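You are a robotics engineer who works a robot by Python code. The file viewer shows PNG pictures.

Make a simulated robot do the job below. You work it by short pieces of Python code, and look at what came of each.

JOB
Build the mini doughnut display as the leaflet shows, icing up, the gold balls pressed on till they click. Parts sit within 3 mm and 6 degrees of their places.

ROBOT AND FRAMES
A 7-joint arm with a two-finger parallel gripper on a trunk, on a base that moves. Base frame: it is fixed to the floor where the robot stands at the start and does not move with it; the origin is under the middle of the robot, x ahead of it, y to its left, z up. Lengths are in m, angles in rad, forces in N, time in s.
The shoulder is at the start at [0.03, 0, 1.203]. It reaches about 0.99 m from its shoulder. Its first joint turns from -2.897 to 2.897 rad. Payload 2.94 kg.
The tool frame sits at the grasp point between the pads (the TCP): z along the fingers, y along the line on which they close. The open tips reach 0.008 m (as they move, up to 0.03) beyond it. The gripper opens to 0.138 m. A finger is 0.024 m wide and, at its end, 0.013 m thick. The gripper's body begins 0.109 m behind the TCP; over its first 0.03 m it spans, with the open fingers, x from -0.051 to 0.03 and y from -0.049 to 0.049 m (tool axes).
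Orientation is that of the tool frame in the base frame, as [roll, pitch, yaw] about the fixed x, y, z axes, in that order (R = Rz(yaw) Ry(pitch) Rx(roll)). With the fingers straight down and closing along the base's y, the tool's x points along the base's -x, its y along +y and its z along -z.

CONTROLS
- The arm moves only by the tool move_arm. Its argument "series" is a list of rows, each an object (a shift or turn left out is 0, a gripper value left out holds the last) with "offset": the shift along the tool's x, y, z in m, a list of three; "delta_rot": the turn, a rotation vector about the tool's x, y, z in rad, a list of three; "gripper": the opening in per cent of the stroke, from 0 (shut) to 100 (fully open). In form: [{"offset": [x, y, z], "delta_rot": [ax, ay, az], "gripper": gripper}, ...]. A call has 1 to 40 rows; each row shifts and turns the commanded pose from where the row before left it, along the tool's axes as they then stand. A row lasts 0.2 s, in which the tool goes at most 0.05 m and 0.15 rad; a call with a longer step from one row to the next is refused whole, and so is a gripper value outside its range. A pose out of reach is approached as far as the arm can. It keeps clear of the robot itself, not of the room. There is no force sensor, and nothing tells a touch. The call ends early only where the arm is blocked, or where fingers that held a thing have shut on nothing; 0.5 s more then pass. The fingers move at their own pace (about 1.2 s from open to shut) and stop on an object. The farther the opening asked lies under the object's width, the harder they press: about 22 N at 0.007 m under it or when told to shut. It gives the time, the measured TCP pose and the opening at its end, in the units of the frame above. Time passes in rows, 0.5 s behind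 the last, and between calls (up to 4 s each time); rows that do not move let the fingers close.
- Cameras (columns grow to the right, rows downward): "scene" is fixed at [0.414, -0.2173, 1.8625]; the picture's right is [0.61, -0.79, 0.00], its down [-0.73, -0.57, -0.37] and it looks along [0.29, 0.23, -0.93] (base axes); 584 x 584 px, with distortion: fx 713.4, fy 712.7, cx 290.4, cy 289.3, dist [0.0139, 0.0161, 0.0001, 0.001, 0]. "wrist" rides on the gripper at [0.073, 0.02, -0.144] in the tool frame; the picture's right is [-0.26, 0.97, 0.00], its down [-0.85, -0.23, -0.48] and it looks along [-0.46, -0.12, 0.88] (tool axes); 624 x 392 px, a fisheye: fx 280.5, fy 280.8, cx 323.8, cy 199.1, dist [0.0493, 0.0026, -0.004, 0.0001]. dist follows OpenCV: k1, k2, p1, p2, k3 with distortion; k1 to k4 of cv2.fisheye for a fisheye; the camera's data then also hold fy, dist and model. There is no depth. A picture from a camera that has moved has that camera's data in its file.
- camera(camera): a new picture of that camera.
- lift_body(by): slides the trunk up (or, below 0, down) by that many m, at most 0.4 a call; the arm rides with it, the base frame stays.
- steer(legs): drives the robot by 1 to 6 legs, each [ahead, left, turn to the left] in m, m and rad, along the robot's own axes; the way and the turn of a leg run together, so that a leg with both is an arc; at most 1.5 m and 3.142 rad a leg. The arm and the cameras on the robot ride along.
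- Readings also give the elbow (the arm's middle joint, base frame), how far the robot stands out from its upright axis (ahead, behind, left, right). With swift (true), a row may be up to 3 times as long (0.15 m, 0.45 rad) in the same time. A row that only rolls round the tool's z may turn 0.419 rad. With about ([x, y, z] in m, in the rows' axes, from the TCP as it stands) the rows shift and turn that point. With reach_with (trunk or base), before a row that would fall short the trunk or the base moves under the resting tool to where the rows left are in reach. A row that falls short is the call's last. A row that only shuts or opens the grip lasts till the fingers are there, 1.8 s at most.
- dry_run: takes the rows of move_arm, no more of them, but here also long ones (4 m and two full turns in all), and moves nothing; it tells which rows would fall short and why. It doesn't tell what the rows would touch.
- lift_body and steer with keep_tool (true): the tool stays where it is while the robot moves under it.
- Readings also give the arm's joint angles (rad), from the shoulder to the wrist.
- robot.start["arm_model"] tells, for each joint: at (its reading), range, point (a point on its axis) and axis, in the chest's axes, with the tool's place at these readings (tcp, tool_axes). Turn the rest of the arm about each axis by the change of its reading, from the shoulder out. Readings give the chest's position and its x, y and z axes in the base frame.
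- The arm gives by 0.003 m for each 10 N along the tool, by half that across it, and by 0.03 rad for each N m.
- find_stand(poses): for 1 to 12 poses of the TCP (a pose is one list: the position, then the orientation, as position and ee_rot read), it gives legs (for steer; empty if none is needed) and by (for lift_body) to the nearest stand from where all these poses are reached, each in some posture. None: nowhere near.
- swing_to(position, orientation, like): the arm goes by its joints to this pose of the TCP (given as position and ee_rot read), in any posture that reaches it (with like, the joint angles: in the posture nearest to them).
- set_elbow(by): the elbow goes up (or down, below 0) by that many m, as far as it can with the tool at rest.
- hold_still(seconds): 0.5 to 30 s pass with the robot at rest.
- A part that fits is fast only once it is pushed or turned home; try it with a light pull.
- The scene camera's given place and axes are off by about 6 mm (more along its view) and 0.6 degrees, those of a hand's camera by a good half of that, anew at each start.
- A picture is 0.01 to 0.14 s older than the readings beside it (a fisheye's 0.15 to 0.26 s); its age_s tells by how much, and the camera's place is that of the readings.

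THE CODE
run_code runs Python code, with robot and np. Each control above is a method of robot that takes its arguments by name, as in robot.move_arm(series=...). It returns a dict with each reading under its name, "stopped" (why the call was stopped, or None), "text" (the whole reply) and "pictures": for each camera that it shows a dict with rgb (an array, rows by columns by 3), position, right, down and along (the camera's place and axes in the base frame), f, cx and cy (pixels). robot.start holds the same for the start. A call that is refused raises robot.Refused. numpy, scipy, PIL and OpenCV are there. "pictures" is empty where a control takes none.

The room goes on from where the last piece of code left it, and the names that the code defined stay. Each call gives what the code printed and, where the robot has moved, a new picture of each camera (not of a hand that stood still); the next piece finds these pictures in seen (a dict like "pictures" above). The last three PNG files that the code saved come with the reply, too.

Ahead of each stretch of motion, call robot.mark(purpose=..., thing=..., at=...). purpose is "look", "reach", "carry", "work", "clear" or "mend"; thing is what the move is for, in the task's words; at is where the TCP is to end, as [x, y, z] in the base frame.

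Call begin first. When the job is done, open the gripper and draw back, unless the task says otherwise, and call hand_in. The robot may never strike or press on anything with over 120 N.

Request:
begin()

```text
The code runs in /workdir/runs/start0.
time: 0.0
position: [0.3819, -0.095, 1.1345]
ee_rot: [-3.141, 0.002, -3.142]
gripper_width: 0.1379
joint angles: [0.433, 0.044, 0.171, 2.082, -0.009, 1.016, -0.257]
elbow: [0.0771, -0.0127, 1.562]
trunk travel left (down, up): [-0.423, 0.031]
robot x, y, heading: [0.0038, 0.0014, 0.0]
stands out: [0.434, 0.283, 0.283, 0.283]
chest position: [0.0012, 0.0003, 1.2016]
chest axes: [[1.0, 0.0, 0.0], [0.0, 1.0, 0.0], [0.0, 0.0, 1.0]]
at 0 s; pictures: scene, wrist
```

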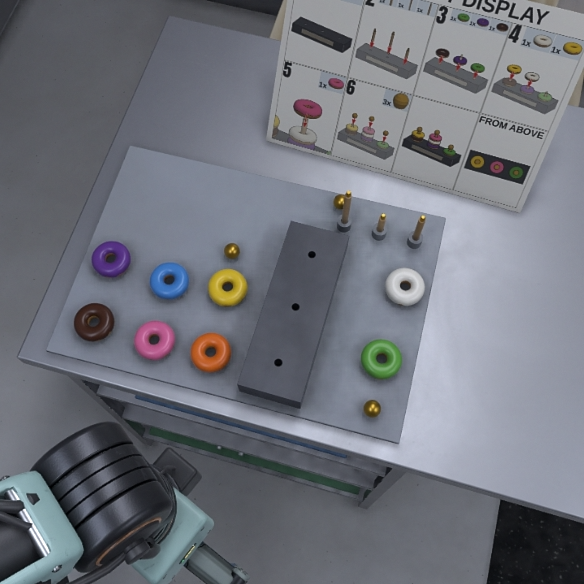

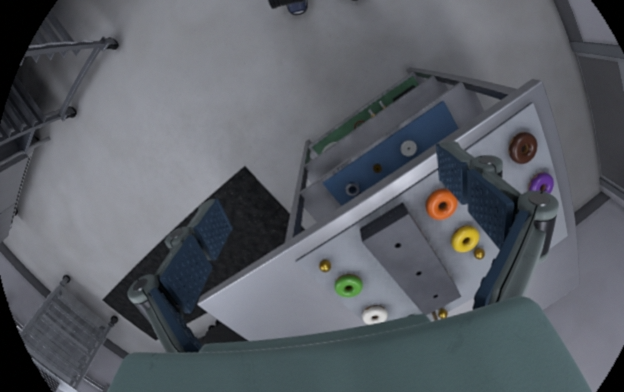

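```python
from PIL import Image
import cv2, os
print(robot.start.keys())
P=robot.start['pictures']
for k,v in P.items():
    print(k,{a:(b if a!='rgb' else b.shape) for a,b in v.items()})
print(robot.start['arm_model'])
print(robot.start['text'])
s=P['scene']['rgb']
def crop(img,x0,y0,x1,y1,k,name):
    c=cv2.resize(img[y0:y1,x0:x1],None,fx=k,fy=k,interpolation=cv2.INTER_CUBIC)
    Image.fromarray(c).save(name)
crop(s,260,0,584,220,4,'leaf.png')
crop(s,220,170,460,440,4,'a.png')
crop(s,50,210,270,400,4,'b.png')
```

```text
dict_keys(['stopped', 'text', 'time', 'position', 'ee_rot', 'gripper_width', 'joint angles', 'elbow', 'trunk travel left (down, up)', 'robot x, y, heading', 'stands out', 'chest position', 'chest axes', 'pictures', 'arm_model'])
scene {'position': array([ 0.414 , -0.2173,  1.8625]), 'right': array([ 0.6141, -0.7893,  0.    ]), 'down': array([-0.7326, -0.57  , -0.372 ]), 'along': array([ 0.2936,  0.2284, -0.9282]), 'f': 713.4, 'cx': 290.4, 'cy': 289.3, 'fy': 712.7, 'dist': array([0.0139, 0.0161, 0.0001, 0.001 , 0.    ]), 'model': 'radial', 'age_s': 0.018, 'rgb': (584, 584, 3)}
wrist {'position': array([ 0.3095, -0.0753,  1.2771]), 'right': array([2.608e-01, 9.654e-01, 3.000e-04]), 'down': array([ 0.849 , -0.2295,  0.476 ]), 'along': array([ 0.4596, -0.1239, -0.8795]), 'f': 280.5, 'cx': 323.8, 'cy': 199.1, 'fy': 280.8, 'dist': array([ 0.0493,  0.0026, -0.004 ,  0.0001]), 'model': 'fisheye', 'age_s': 0.249, 'rgb': (392, 624, 3)}
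{'at': [0.43214, 0.04398, 0.17174, 2.08218, -0.0089, 1.01613, -0.25587], 'range': [[-2.86234, 2.86234], [-1.46608, 2.05949], [-2.56563, 2.56563], [0.03491, 2.56563], [-2.86234, 2.86234], [-2.00713, 2.00713], [-3.00197, 3.00197]], 'point': [[0.03, 0.0, -0.14], [0.03, 0.0, 0.0], [0.0343, -0.002, 0.1079], [0.0774, -0.0154, 0.3582], [0.1869, -0.0444, 0.3283], [0.3826, -0.0956, 0.2029], [0.3826, -0.0956, 0.1329]], 'axis': [[0.0, 0.0, -1.0], [0.4188, 0.9081, 0.0], [0.04, -0.0184, 0.999], [0.2576, 0.9662, 0.0075], [0.8224, -0.2152, -0.5267], [0.253, 0.9675, -0.0001], [0.0, -0.0001, -1.0]], 'slides': [False, False, False, False, False, False, False], 'tcp': [0.3826, -0.0956, -0.0691], 'tool_axes': [[-1.0, -0.0001, 0.0], [-0.0001, 1.0, -0.0001], [0.0, -0.0001, -1.0]]}
time: 0.0
position: [0.3819, -0.095, 1.1345]
ee_rot: [-3.141, 0.002, -3.142]
gripper_width: 0.1379
joint angles: [0.433, 0.044, 0.171, 2.082, -0.009, 1.016, -0.257]
elbow: [0.0771, -0.0127, 1.562]
trunk travel left (down, up): [-0.423, 0.031]
robot x, y, heading: [0.0038, 0.0014, 0.0]
stands out: [0.434, 0.283, 0.283, 0.283]
chest position: [0.0012, 0.0003, 1.2016]
chest axes: [[1.0, 0.0, 0.0], [0.0, 1.0, 0.0], [0.0, 0.0, 1.0]]
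at 0 s; pictures: leaf.png, a.png, b.png
```

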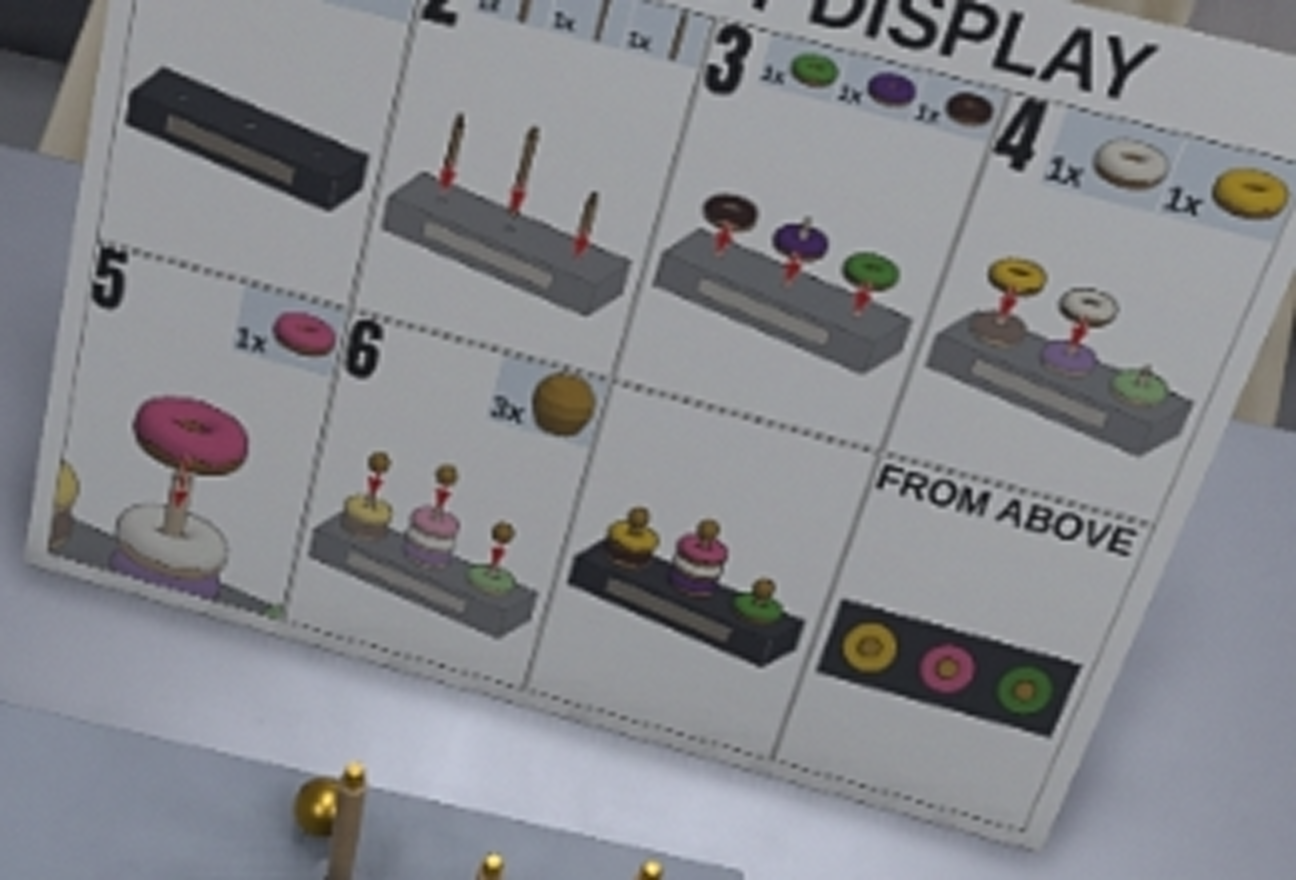

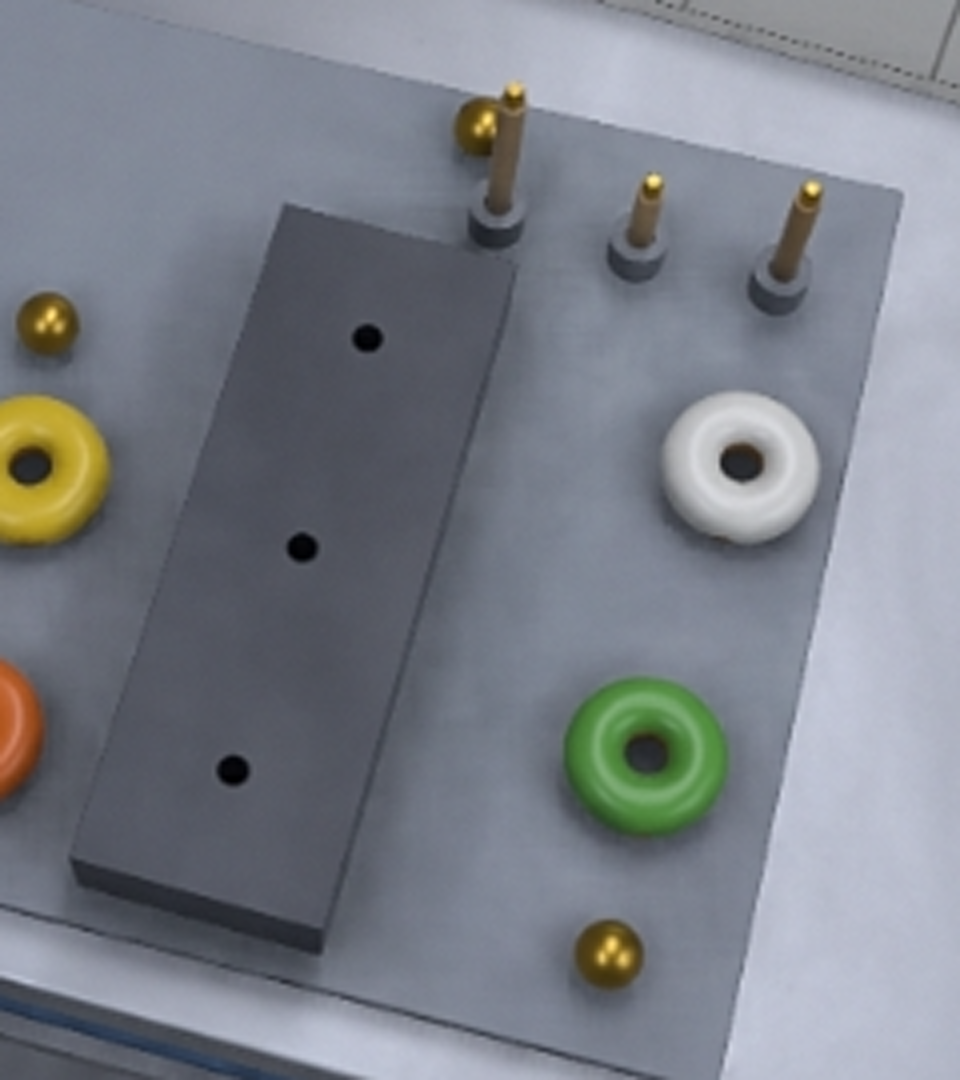

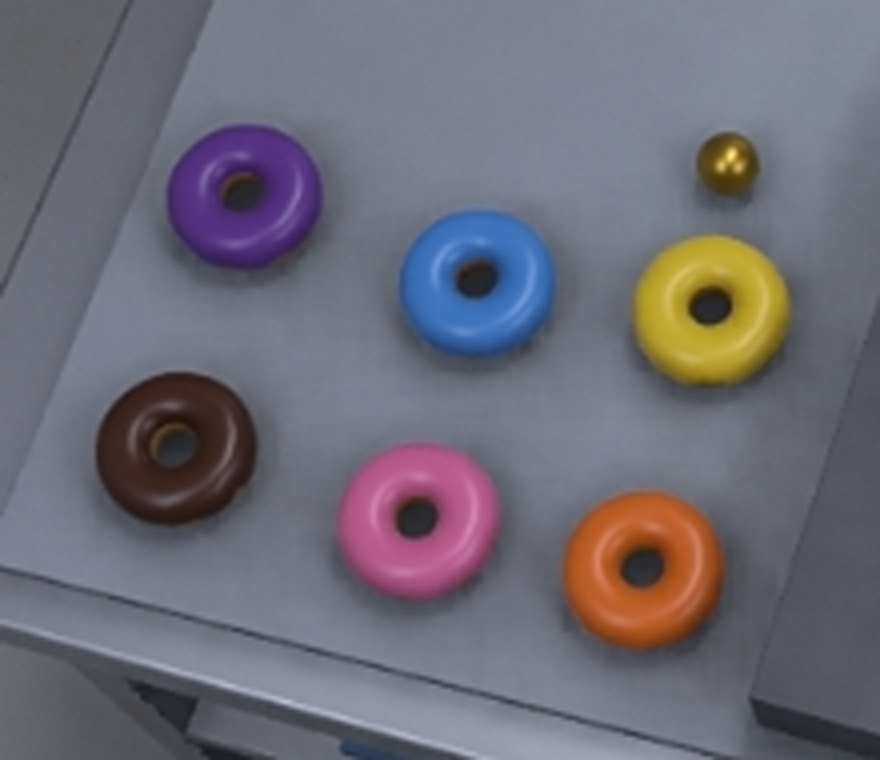

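```python
def grab(cam,n=6):
    ims=[];
    for i in range(n):
        r=robot.camera(camera=cam)
        p=r['pictures'][cam]
        ims.append(p['rgb'].astype(float))
    p=dict(p); p['rgb']=np.clip(np.mean(ims,0)+0.5,0,255).astype(np.uint8); p['f32']=np.mean(ims,0); p['r']={k:v for k,v in r.items() if k!='pictures'}
    return p
S0=grab('scene',8); W0=grab('wrist',8)
print(W0['r'])
print(W0['position'],S0['position'])
crop(W0['rgb'],290,120,570,340,4,'a.png')
crop(S0['rgb'],220,170,460,440,4,'b.png')
crop(S0['rgb'],260,0,584,220,4,'leaf.png')
```

```text
{'stopped': None, 'text': 'taken', 'taken': ''}
[ 0.3095 -0.0753  1.2771] [ 0.414  -0.2173  1.8625]
at 0 s; pictures: a.png, b.png, leaf.png
```

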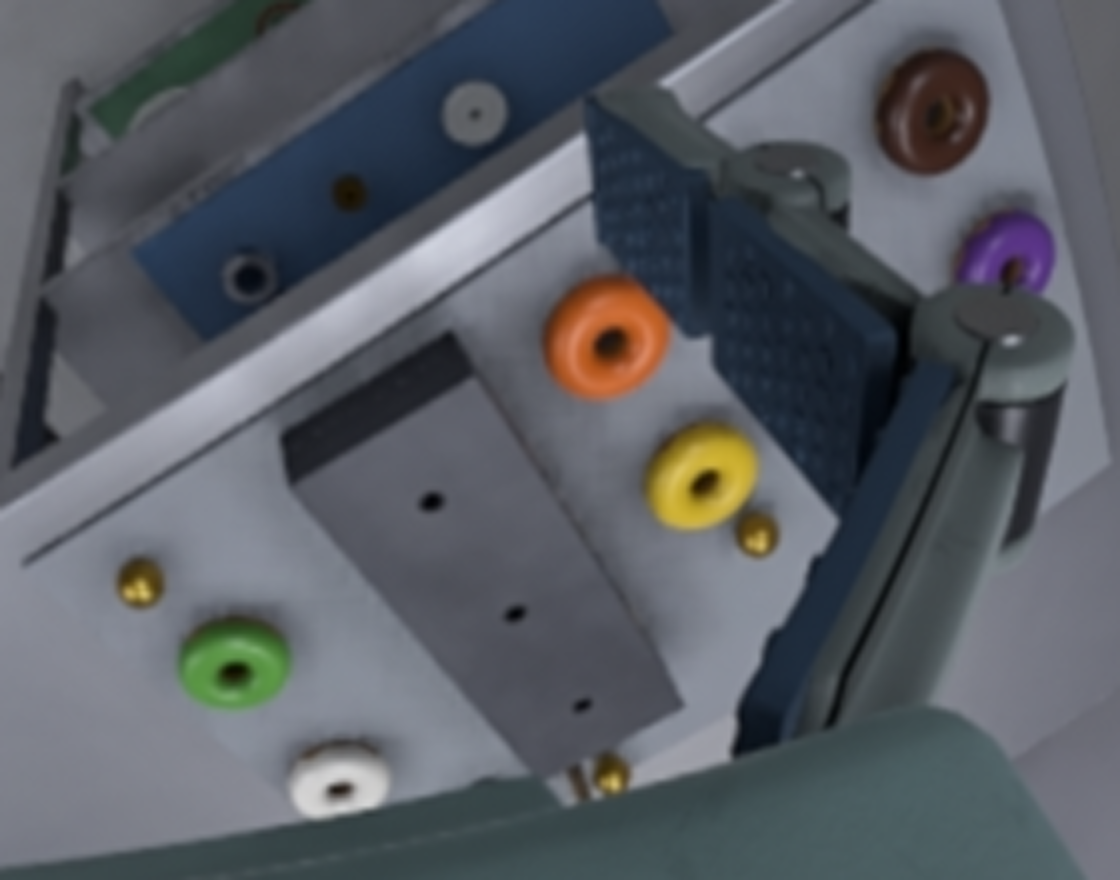

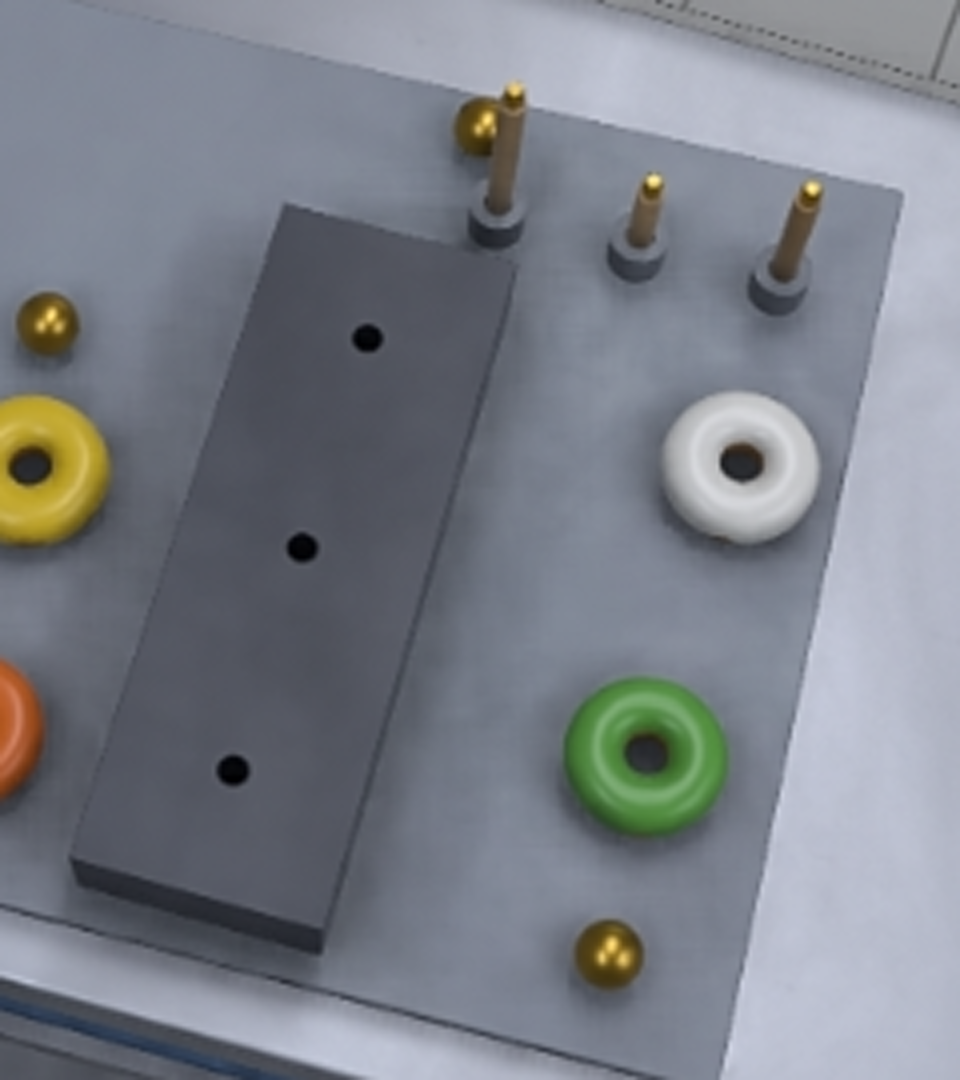

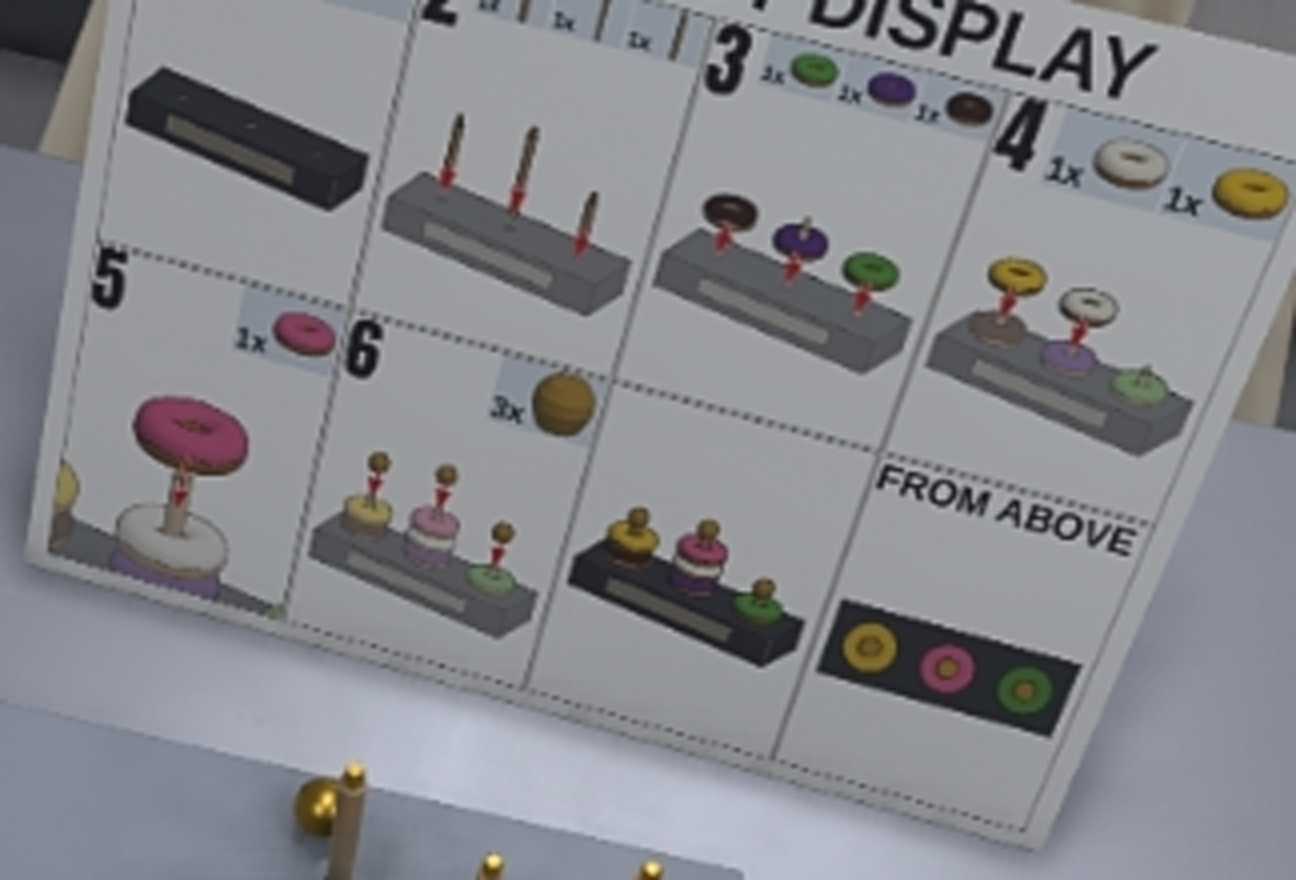

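```python
from scipy.spatial.transform import Rotation as Rot
from scipy.optimize import least_squares
def camR(p): 
    R=np.array([p['right'],p['down'],p['along']]).T
    u,s,vt=np.linalg.svd(R); return u@vt
def Kof(p): return np.array([[p['f'],0,p['cx']],[0,p['fy'],p['cy']],[0,0,1.]])
def camray(p,uv):
    uv=np.array(uv,float).reshape(-1,1,2)
    if p['model']=='fisheye': n=cv2.fisheye.undistortPoints(uv,Kof(p),np.array(p['dist'],float))
    else: n=cv2.undistortPoints(uv,Kof(p),np.array(p['dist'],float))
    d=np.c_[n.reshape(-1,2),np.ones(len(n))]
    return d/np.linalg.norm(d,axis=1)[:,None]
def ray(p,uv): return (camR(p)@camray(p,uv)[0])
def camproj(p,Xc):
    Xc=np.atleast_2d(Xc); k=p['dist']
    if p['model']=='fisheye':
        r=np.hypot(Xc[:,0],Xc[:,1]); th=np.arctan2(r,Xc[:,2])
        td=th*(1+k[0]*th**2+k[1]*th**4+k[2]*th**6+k[3]*th**8)
        x=td*Xc[:,0]/np.maximum(r,1e-12); y=td*Xc[:,1]/np.maximum(r,1e-12)
    else:
        a=Xc[:,0]/Xc[:,2]; b=Xc[:,1]/Xc[:,2]; r2=a*a+b*b; g=1+k[0]*r2+k[1]*r2**2+k[4]*r2**3
        x=a*g+2*k[2]*a*b+k[3]*(r2+2*a*a); y=b*g+k[2]*(r2+2*b*b)+2*k[3]*a*b
    return np.c_[p['f']*x+p['cx'],p['fy']*y+p['cy']]
def proj(p,X): return camproj(p,(np.atleast_2d(X)-p['position'])@camR(p))
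def onz(p,uv,z):
    d=ray(p,uv); o=np.array(p['position']); return o+d*(z-o[2])/d[2]
def tri(obs):
    A=np.zeros((3,3));b=np.zeros(3)
    for p,uv in obs:
        d=ray(p,uv);M=np.eye(3)-np.outer(d,d);A+=M;b+=M@p['position']
    X=np.linalg.solve(A,b)
    return X,[np.linalg.norm(np.cross(X-p['position'],ray(p,uv))) for p,uv in obs]
np.set_printoptions(precision=4,suppress=True,linewidth=150)
def c2(x,y,x0,y0,k): return ((x+0.5)/k-0.5+x0,(y+0.5)/k-0.5+y0)
sc=lambda x,y:c2(x,y,220,170,4); sb=lambda x,y:c2(x,y,50,210,4); wc=lambda x,y:c2(x,y,290,120,4)
pairs={'h1':(sc(233,770),wc(431,501)),'h2':(sc(302,547),wc(515,613)),'h3':(sc(367,338),wc(582,706)),
'ballA':(sc(609,954),wc(140,583)),'ballB':(sc(48,323),wc(757,535)),'ballC':(sc(483,126),wc(610,775)),
'green':(sc(646,756),wc(235,662)),'yellow':(sb(711,311),wc(702,475)),'orange':(sb(643,569),wc(607,338)),'brown':(sb(177,448),wc(933,111)),
'cNL':(sc(70,858),wc(472,372)),'cNR':(sc(322,930),wc(291,485)),'cFL':(sc(285,204),wc(684,705))}
for k,(a,b) in pairs.items():
    print(k,*tri([(S0,a),(W0,b)]))
print(np.abs(S0['f32']-s).max())
```

```text
h1 [ 0.6201 -0.0326  0.9067] [np.float64(0.0026423794838637675), np.float64(0.0026423794838638073)]
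h2 [ 0.7002 -0.0006  0.9057] [np.float64(0.00271043954939433), np.float64(0.0027104395493943723)]
h3 [0.7795 0.0307 0.9068] [np.float64(0.0028213158428384297), np.float64(0.00282131584283844)]
ballA [ 0.6564 -0.1708  0.8752] [np.float64(0.0034801824069434057), np.float64(0.0034801824069434066)]
ballB [0.7203 0.1369 0.8787] [np.float64(0.0023960503033317367), np.float64(0.0023960503033316673)]
ballC [0.892  0.0578 0.8756] [np.float64(0.0023936600941156824), np.float64(0.0023936600941156204)]
green [ 0.7234 -0.1392  0.8735] [np.float64(0.0037343453632735723), np.float64(0.0037343453632736807)]
yellow [0.6694 0.1034 0.8796] [np.float64(0.0028988497896858287), np.float64(0.002898849789685663)]
orange [0.5775 0.0574 0.8821] [np.float64(0.0023313750759228775), np.float64(0.002331375075922815)]
brown [0.5079 0.219  0.8831] [np.float64(0.0013217314943356191), np.float64(0.001321731494335743)]
cNL [ 0.5612 -0.0079  0.9059] [np.float64(0.002382101674720902), np.float64(0.002382101674720848)]
cNR [ 0.5956 -0.0899  0.9046] [np.float64(0.0037383447802167005), np.float64(0.0037383447802167413)]
cFL [0.8054 0.0892 0.9042] [np.float64(0.002701480232265632), np.float64(0.002701480232265631)]
3.875
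at 0 s; pictures: none, as the robot has not moved
```

```python
zt=0.866
A=onz(S0,(19,358),zt);B=onz(S0,(583,511),zt)
u=(A-B)/np.linalg.norm(A-B); n=np.array([u[1],-u[0],0]); print(A,B,n,u,np.degrees(np.arctan2(n[1],n[0])),A@n)
def nl(X): return np.array([X@n,X@u,X[2]])
for k,uv,z in [('footL',(149,446),0),('footR',(365,506),0),('leafL',(267,140),zt),('leafR',(520,211),zt),('cupL',sc(496,228),zt+.005),('cupS',sc(636,260),zt+.005),('cupM',sc(777,293),zt+.005),
 ('purple',sb(245,196),.879),('brown',sb(177,448),.879),('white',sc(741,467),.879),('ballA',sc(609,954),.879),('ballC',sc(483,126),.879),('h1',sc(233,770),.905),('h3',sc(367,338),.905)]:
    X=onz(S0,uv,z);print(k,X,nl(X))
for k,b,t in [('L',sc(496,228),sc(514,92)),('S',sc(636,260),sc(653,183)),('M',sc(777,293),sc(811,191))]:
    X=onz(S0,b,.869)
    zs=np.linspace(.87,1.05,181); e=[np.linalg.norm(proj(S0,[X[0],X[1],z])[0]-t) for z in zs]; print(k,X,zs[np.argmin(e)],min(e))
hd=np.arctan2(n[1],n[0])
def Rdown(yaw): return Rot.from_euler('z',yaw).as_matrix()@np.diag([-1,1,-1.])
def eul(R): return Rot.from_matrix(R).as_euler('xyz')
poses=[list(p)+list(eul(Rdown(hd))) for p in [(0.892,0.058,0.90),(0.9,-0.1,0.95),(0.9,-0.1,1.05),(0.508,0.219,0.9),(0.58,0.28,0.9),(0.656,-0.17,0.9),(0.7,0,1.08)]]
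print(robot.find_stand(poses=poses))
crop(W0['rgb'],0,0,624,392,2,'a.png')
crop(S0['rgb'],0,330,584,584,2,'b.png')
```

```text
[0.4035 0.2721 0.866 ] [ 0.7171 -0.4748  0.866 ] [0.922  0.3871 0.    ] [-0.3871  0.922   0.    ] 22.77534370193038 0.4773577812761227
footL [0.4344 0.2614 0.    ] [0.5017 0.0729 0.    ]
footR [ 0.6561 -0.2653  0.    ] [ 0.5022 -0.4986  0.    ]
leafL [0.9142 0.2206 0.866 ] [ 0.9283 -0.1505  0.866 ]
leafR [ 1.0551 -0.1751  0.866 ] [ 0.9051 -0.5699  0.866 ]
cupL [0.8611 0.0259 0.871 ] [ 0.804  -0.3094  0.871 ]
cupS [ 0.8831 -0.0249  0.871 ] [ 0.8046 -0.3648  0.871 ]
cupM [ 0.9048 -0.0758  0.871 ] [ 0.8049 -0.4201  0.871 ]
purple [0.598  0.2695 0.879 ] [0.6557 0.017  0.879 ]
brown [0.509  0.2197 0.879 ] [0.5544 0.0055 0.879 ]
white [ 0.8333 -0.1067  0.879 ] [ 0.727 -0.421  0.879]
ballA [ 0.654  -0.1742  0.879 ] [ 0.5356 -0.4137  0.879 ]
ballC [0.8902 0.0543 0.879 ] [ 0.8419 -0.2945  0.879 ]
h1 [ 0.6201 -0.0349  0.905 ] [ 0.5582 -0.2722  0.905 ]
h3 [0.78   0.0283 0.905 ] [ 0.7301 -0.2759  0.905 ]
L [0.862  0.0264 0.869 ] 0.975 0.7030120001079024
S [ 0.884  -0.0245  0.869 ] 0.932 0.7271558476492186
M [ 0.9058 -0.0755  0.869 ] 0.952 0.9459062261579364
{'stopped': None, 'text': 'legs: [[0.3, -0.225, 0.0]]\nby: 0.0', 'legs': [[0.3, -0.225, 0.0]], 'by': 0.0, 'pictures': {}}
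at 0 s; pictures: scene, wrist, a.png, b.png
```

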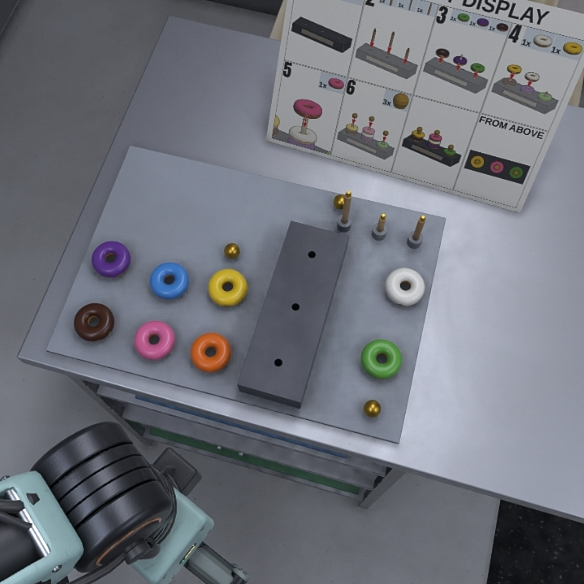

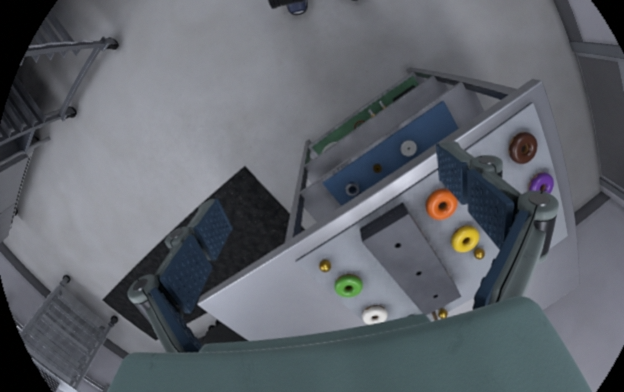

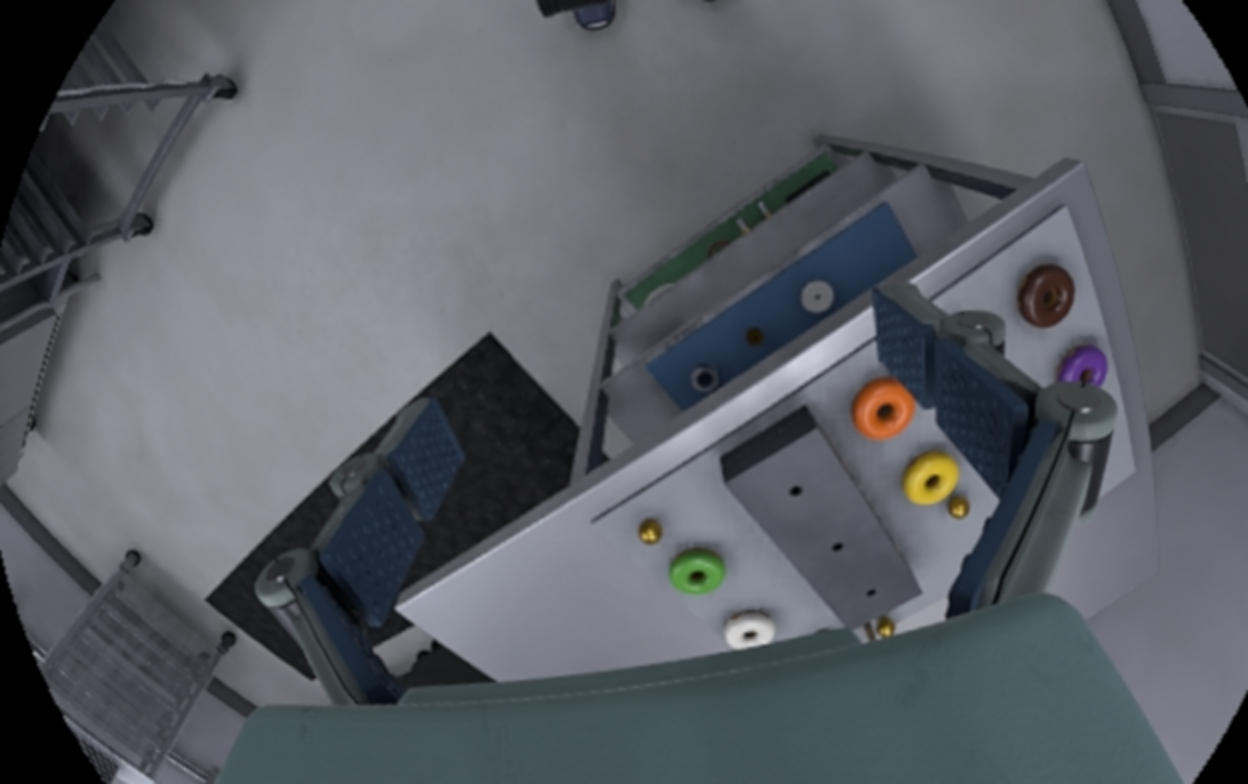

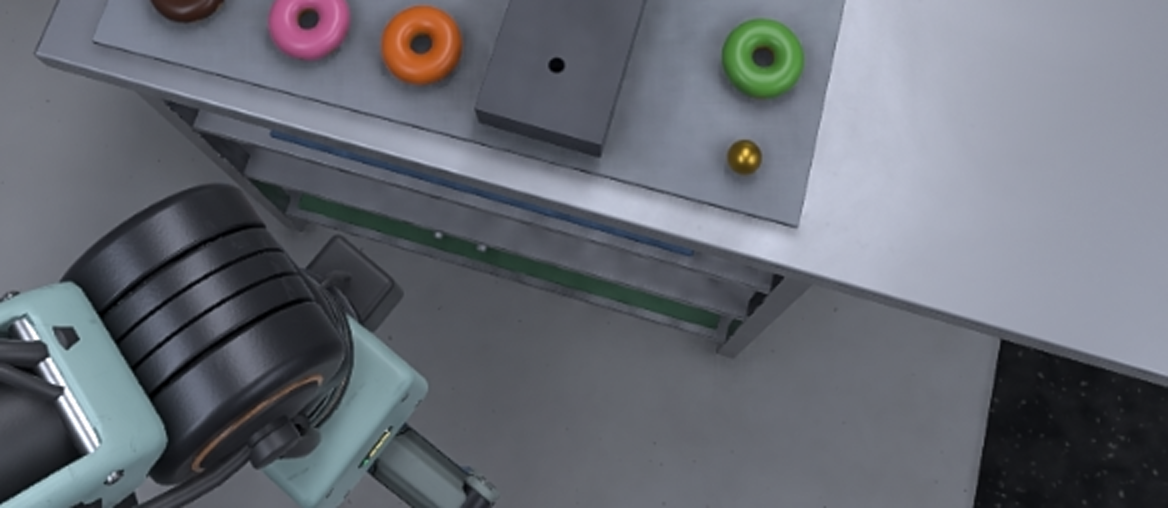

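```python
AM=robot.start['arm_model']
def fk(q):
    T=np.eye(4)
    for i in range(7):
        a=np.array(AM['axis'][i]);a=a/np.linalg.norm(a);p=np.array(AM['point'][i])
        R=Rot.from_rotvec(a*(q[i]-AM['at'][i])).as_matrix();M=np.eye(4);M[:3,:3]=R;M[:3,3]=p-R@p;T=T@M
    return T[:3,:3]@np.array(AM['tcp'])+T[:3,3], T[:3,:3]@np.array(AM['tool_axes']).T
def W(nn,ll,z): return nn*n+ll*u+np.array([0,0,z])
LOG=[dict(r={k:v for k,v in robot.start.items() if k not in('pictures','arm_model')},w=W0,s=S0,cmd=None)]
def rec(r,cmd=None):
    e=dict(r={k:v for k,v in r.items() if k!='pictures'},w=grab('wrist',4),s=grab('scene',4),cmd=cmd); LOG.append(e)
    print('LOG',len(LOG)-1); print(r['text']); return e
d=W(0.172,-0.25,0)[:2]; th=hd
V=np.array([[np.sin(th),-(1-np.cos(th))],[1-np.cos(th),np.sin(th)]])/th
ab=np.linalg.solve(V,d); print(d,ab)
robot.mark(purpose='reach',thing='long post',at=[float(x) for x in W(0.172+0.382,-0.25-0.095,1.134)])
r=robot.steer(legs=[[float(ab[0]),float(ab[1]),float(th)]])
e=rec(r)
print(nl(np.array(r['position'])),nl(np.array(r['chest position'])))
```

```text
[ 0.2554 -0.1639] [ 0.2194 -0.2125]
LOG 1
time: 2.5
position: [0.6471, -0.098, 1.1346]
ee_rot: [3.141, 0.001, -2.75]
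gripper_width: 0.1379
joint angles: [0.433, 0.044, 0.171, 2.082, -0.009, 1.016, -0.257]
elbow: [0.3318, -0.14, 1.5607]
trunk travel left (down, up): [-0.423, 0.031]
robot x, y, heading: [0.2579, -0.1553, 0.39]
stands out: [0.433, 0.283, 0.283, 0.283]
chest position: [0.2567, -0.1549, 1.2027]
chest axes: [[0.9246, 0.3809, 0.0002], [-0.3809, 0.9246, -0.0003], [-0.0003, 0.0002, 1.0]]
[ 0.5587 -0.3409  1.1346] [ 0.1767 -0.2422  1.2027]
at 3 s; pictures: scene, wrist
```

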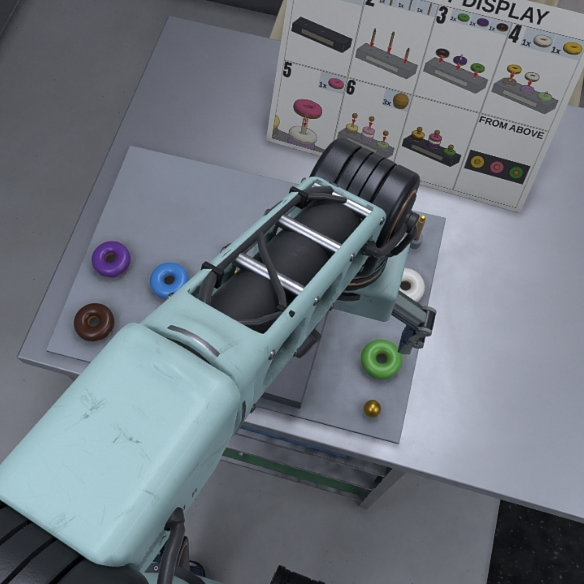

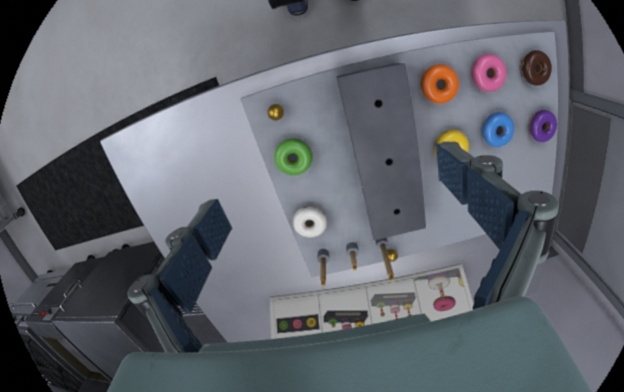

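```python
W1=LOG[1]['w']
crop(W1['rgb'],250,50,470,300,4,'a.png')
crop(W1['rgb'],400,30,580,230,5,'b.png')
def toolpose(r): return np.array(r['position']),Rot.from_euler('xyz',r['ee_rot']).as_matrix()
for e in LOG:
    p,R=toolpose(e['r']); w=e['w']
    print(R.T@(w['position']-p), (R.T@camR(w)).T.ravel())
    pf,Rf=fk(e['r']['joint angles']); C=np.array(e['r']['chest axes']).T
    print(p,C@pf+e['r']['chest position'])
```

```text
[ 0.0721  0.0196 -0.1428] [-0.2604  0.9655 -0.0003 -0.85   -0.2294 -0.4742 -0.4579 -0.1232  0.8804]
[ 0.3819 -0.095   1.1345] [ 0.3837 -0.0959  1.1325]
[ 0.0733  0.0194 -0.1433] [-0.2628  0.9648  0.0019 -0.8492 -0.2304 -0.4751 -0.458  -0.1265  0.8799]
[ 0.6471 -0.098   1.1346] [ 0.6471 -0.0982  1.1338]
at 3 s; pictures: a.png, b.png
```

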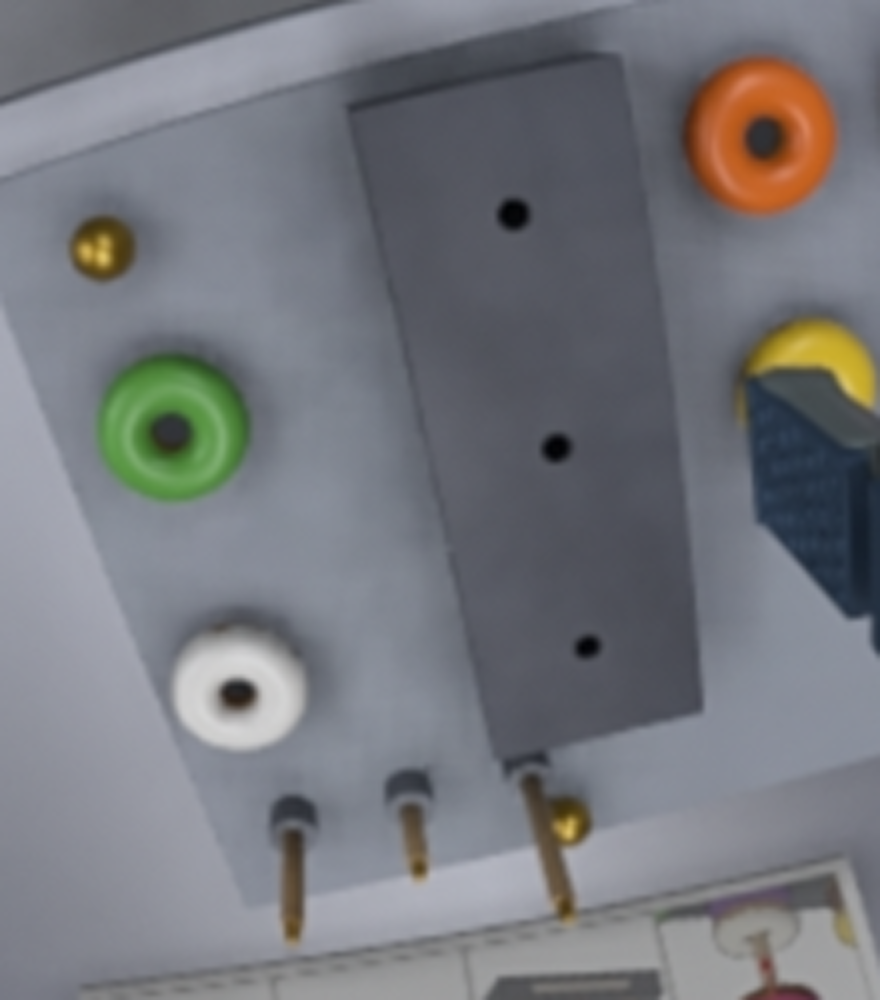

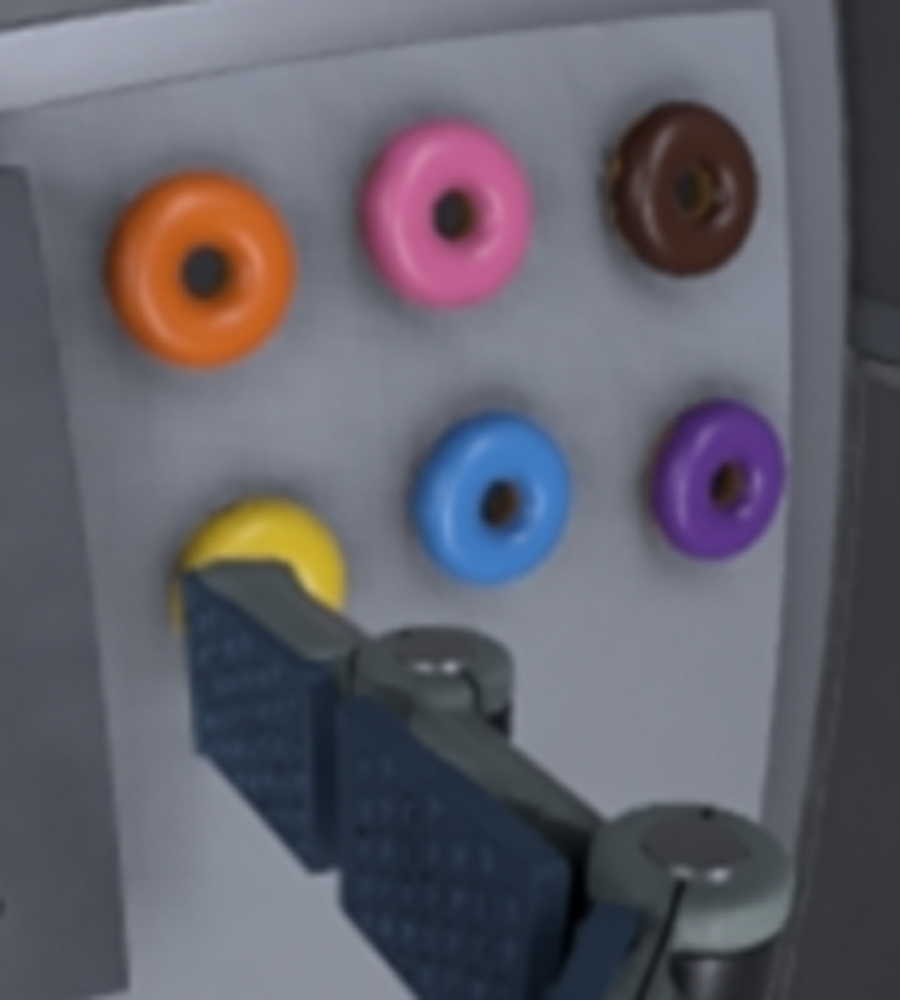

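```python
def show(p,x0,y0,x1,y1,k,name,pts=None,gain=1.0,pts2=None,gam=1.0):
    img=p['f32'] if 'f32' in p else p['rgb'].astype(float)
    c=cv2.resize(img[y0:y1,x0:x1],None,fx=k,fy=k,interpolation=cv2.INTER_CUBIC)
    c=np.clip(255*(np.clip(c*gain,0,255)/255)**gam,0,255).astype(np.uint8).copy()
    for P_,col in((pts,(255,0,0)),(pts2,(0,255,0))):
        if P_ is not None:
            for q in np.atleast_2d(P_):
                if np.all(np.isfinite(q)): cv2.circle(c,(int(round((q[0]-x0+.5)*k-.5)),int(round((q[1]-y0+.5)*k-.5))),2,col,-1)
    Image.fromarray(c).save(name)
tc0=np.array([0.073,0.0196,-0.1435])
Rc0=Rot.from_matrix([toolpose(e['r'])[1].T@camR(e['w']) for e in LOG]).mean().as_matrix()
print(Rc0.T, np.degrees(np.arctan2(-Rc0[0,0],Rc0[1,0])), np.degrees(np.arccos(Rc0[2,2])))
def tproj(X,tc=None,Rc=None):
    tc=tc0 if tc is None else tc; Rc=Rc0 if Rc is None else Rc
    return camproj(W0,(np.atleast_2d(X)-tc)@Rc)
pts=tproj([[sx*.012,sy*.069,z] for sx in(-1,1) for sy in(-1,1) for z in (0.008,-0.002,-0.012,-0.022)])
show(W1,150,185,250,285,9,'a.png',pts,gam=.7)
show(W1,420,125,520,225,9,'b.png',pts,gam=.7)
show(W0,420,125,520,225,9,'c.png',pts,gam=.7)
```

```text
[[-0.2616  0.9652  0.0008]
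 [-0.8496 -0.2299 -0.4746]
 [-0.4579 -0.1248  0.8802]] 15.166441181635001 28.335671361991007
at 3 s; pictures: a.png, b.png, c.png
```

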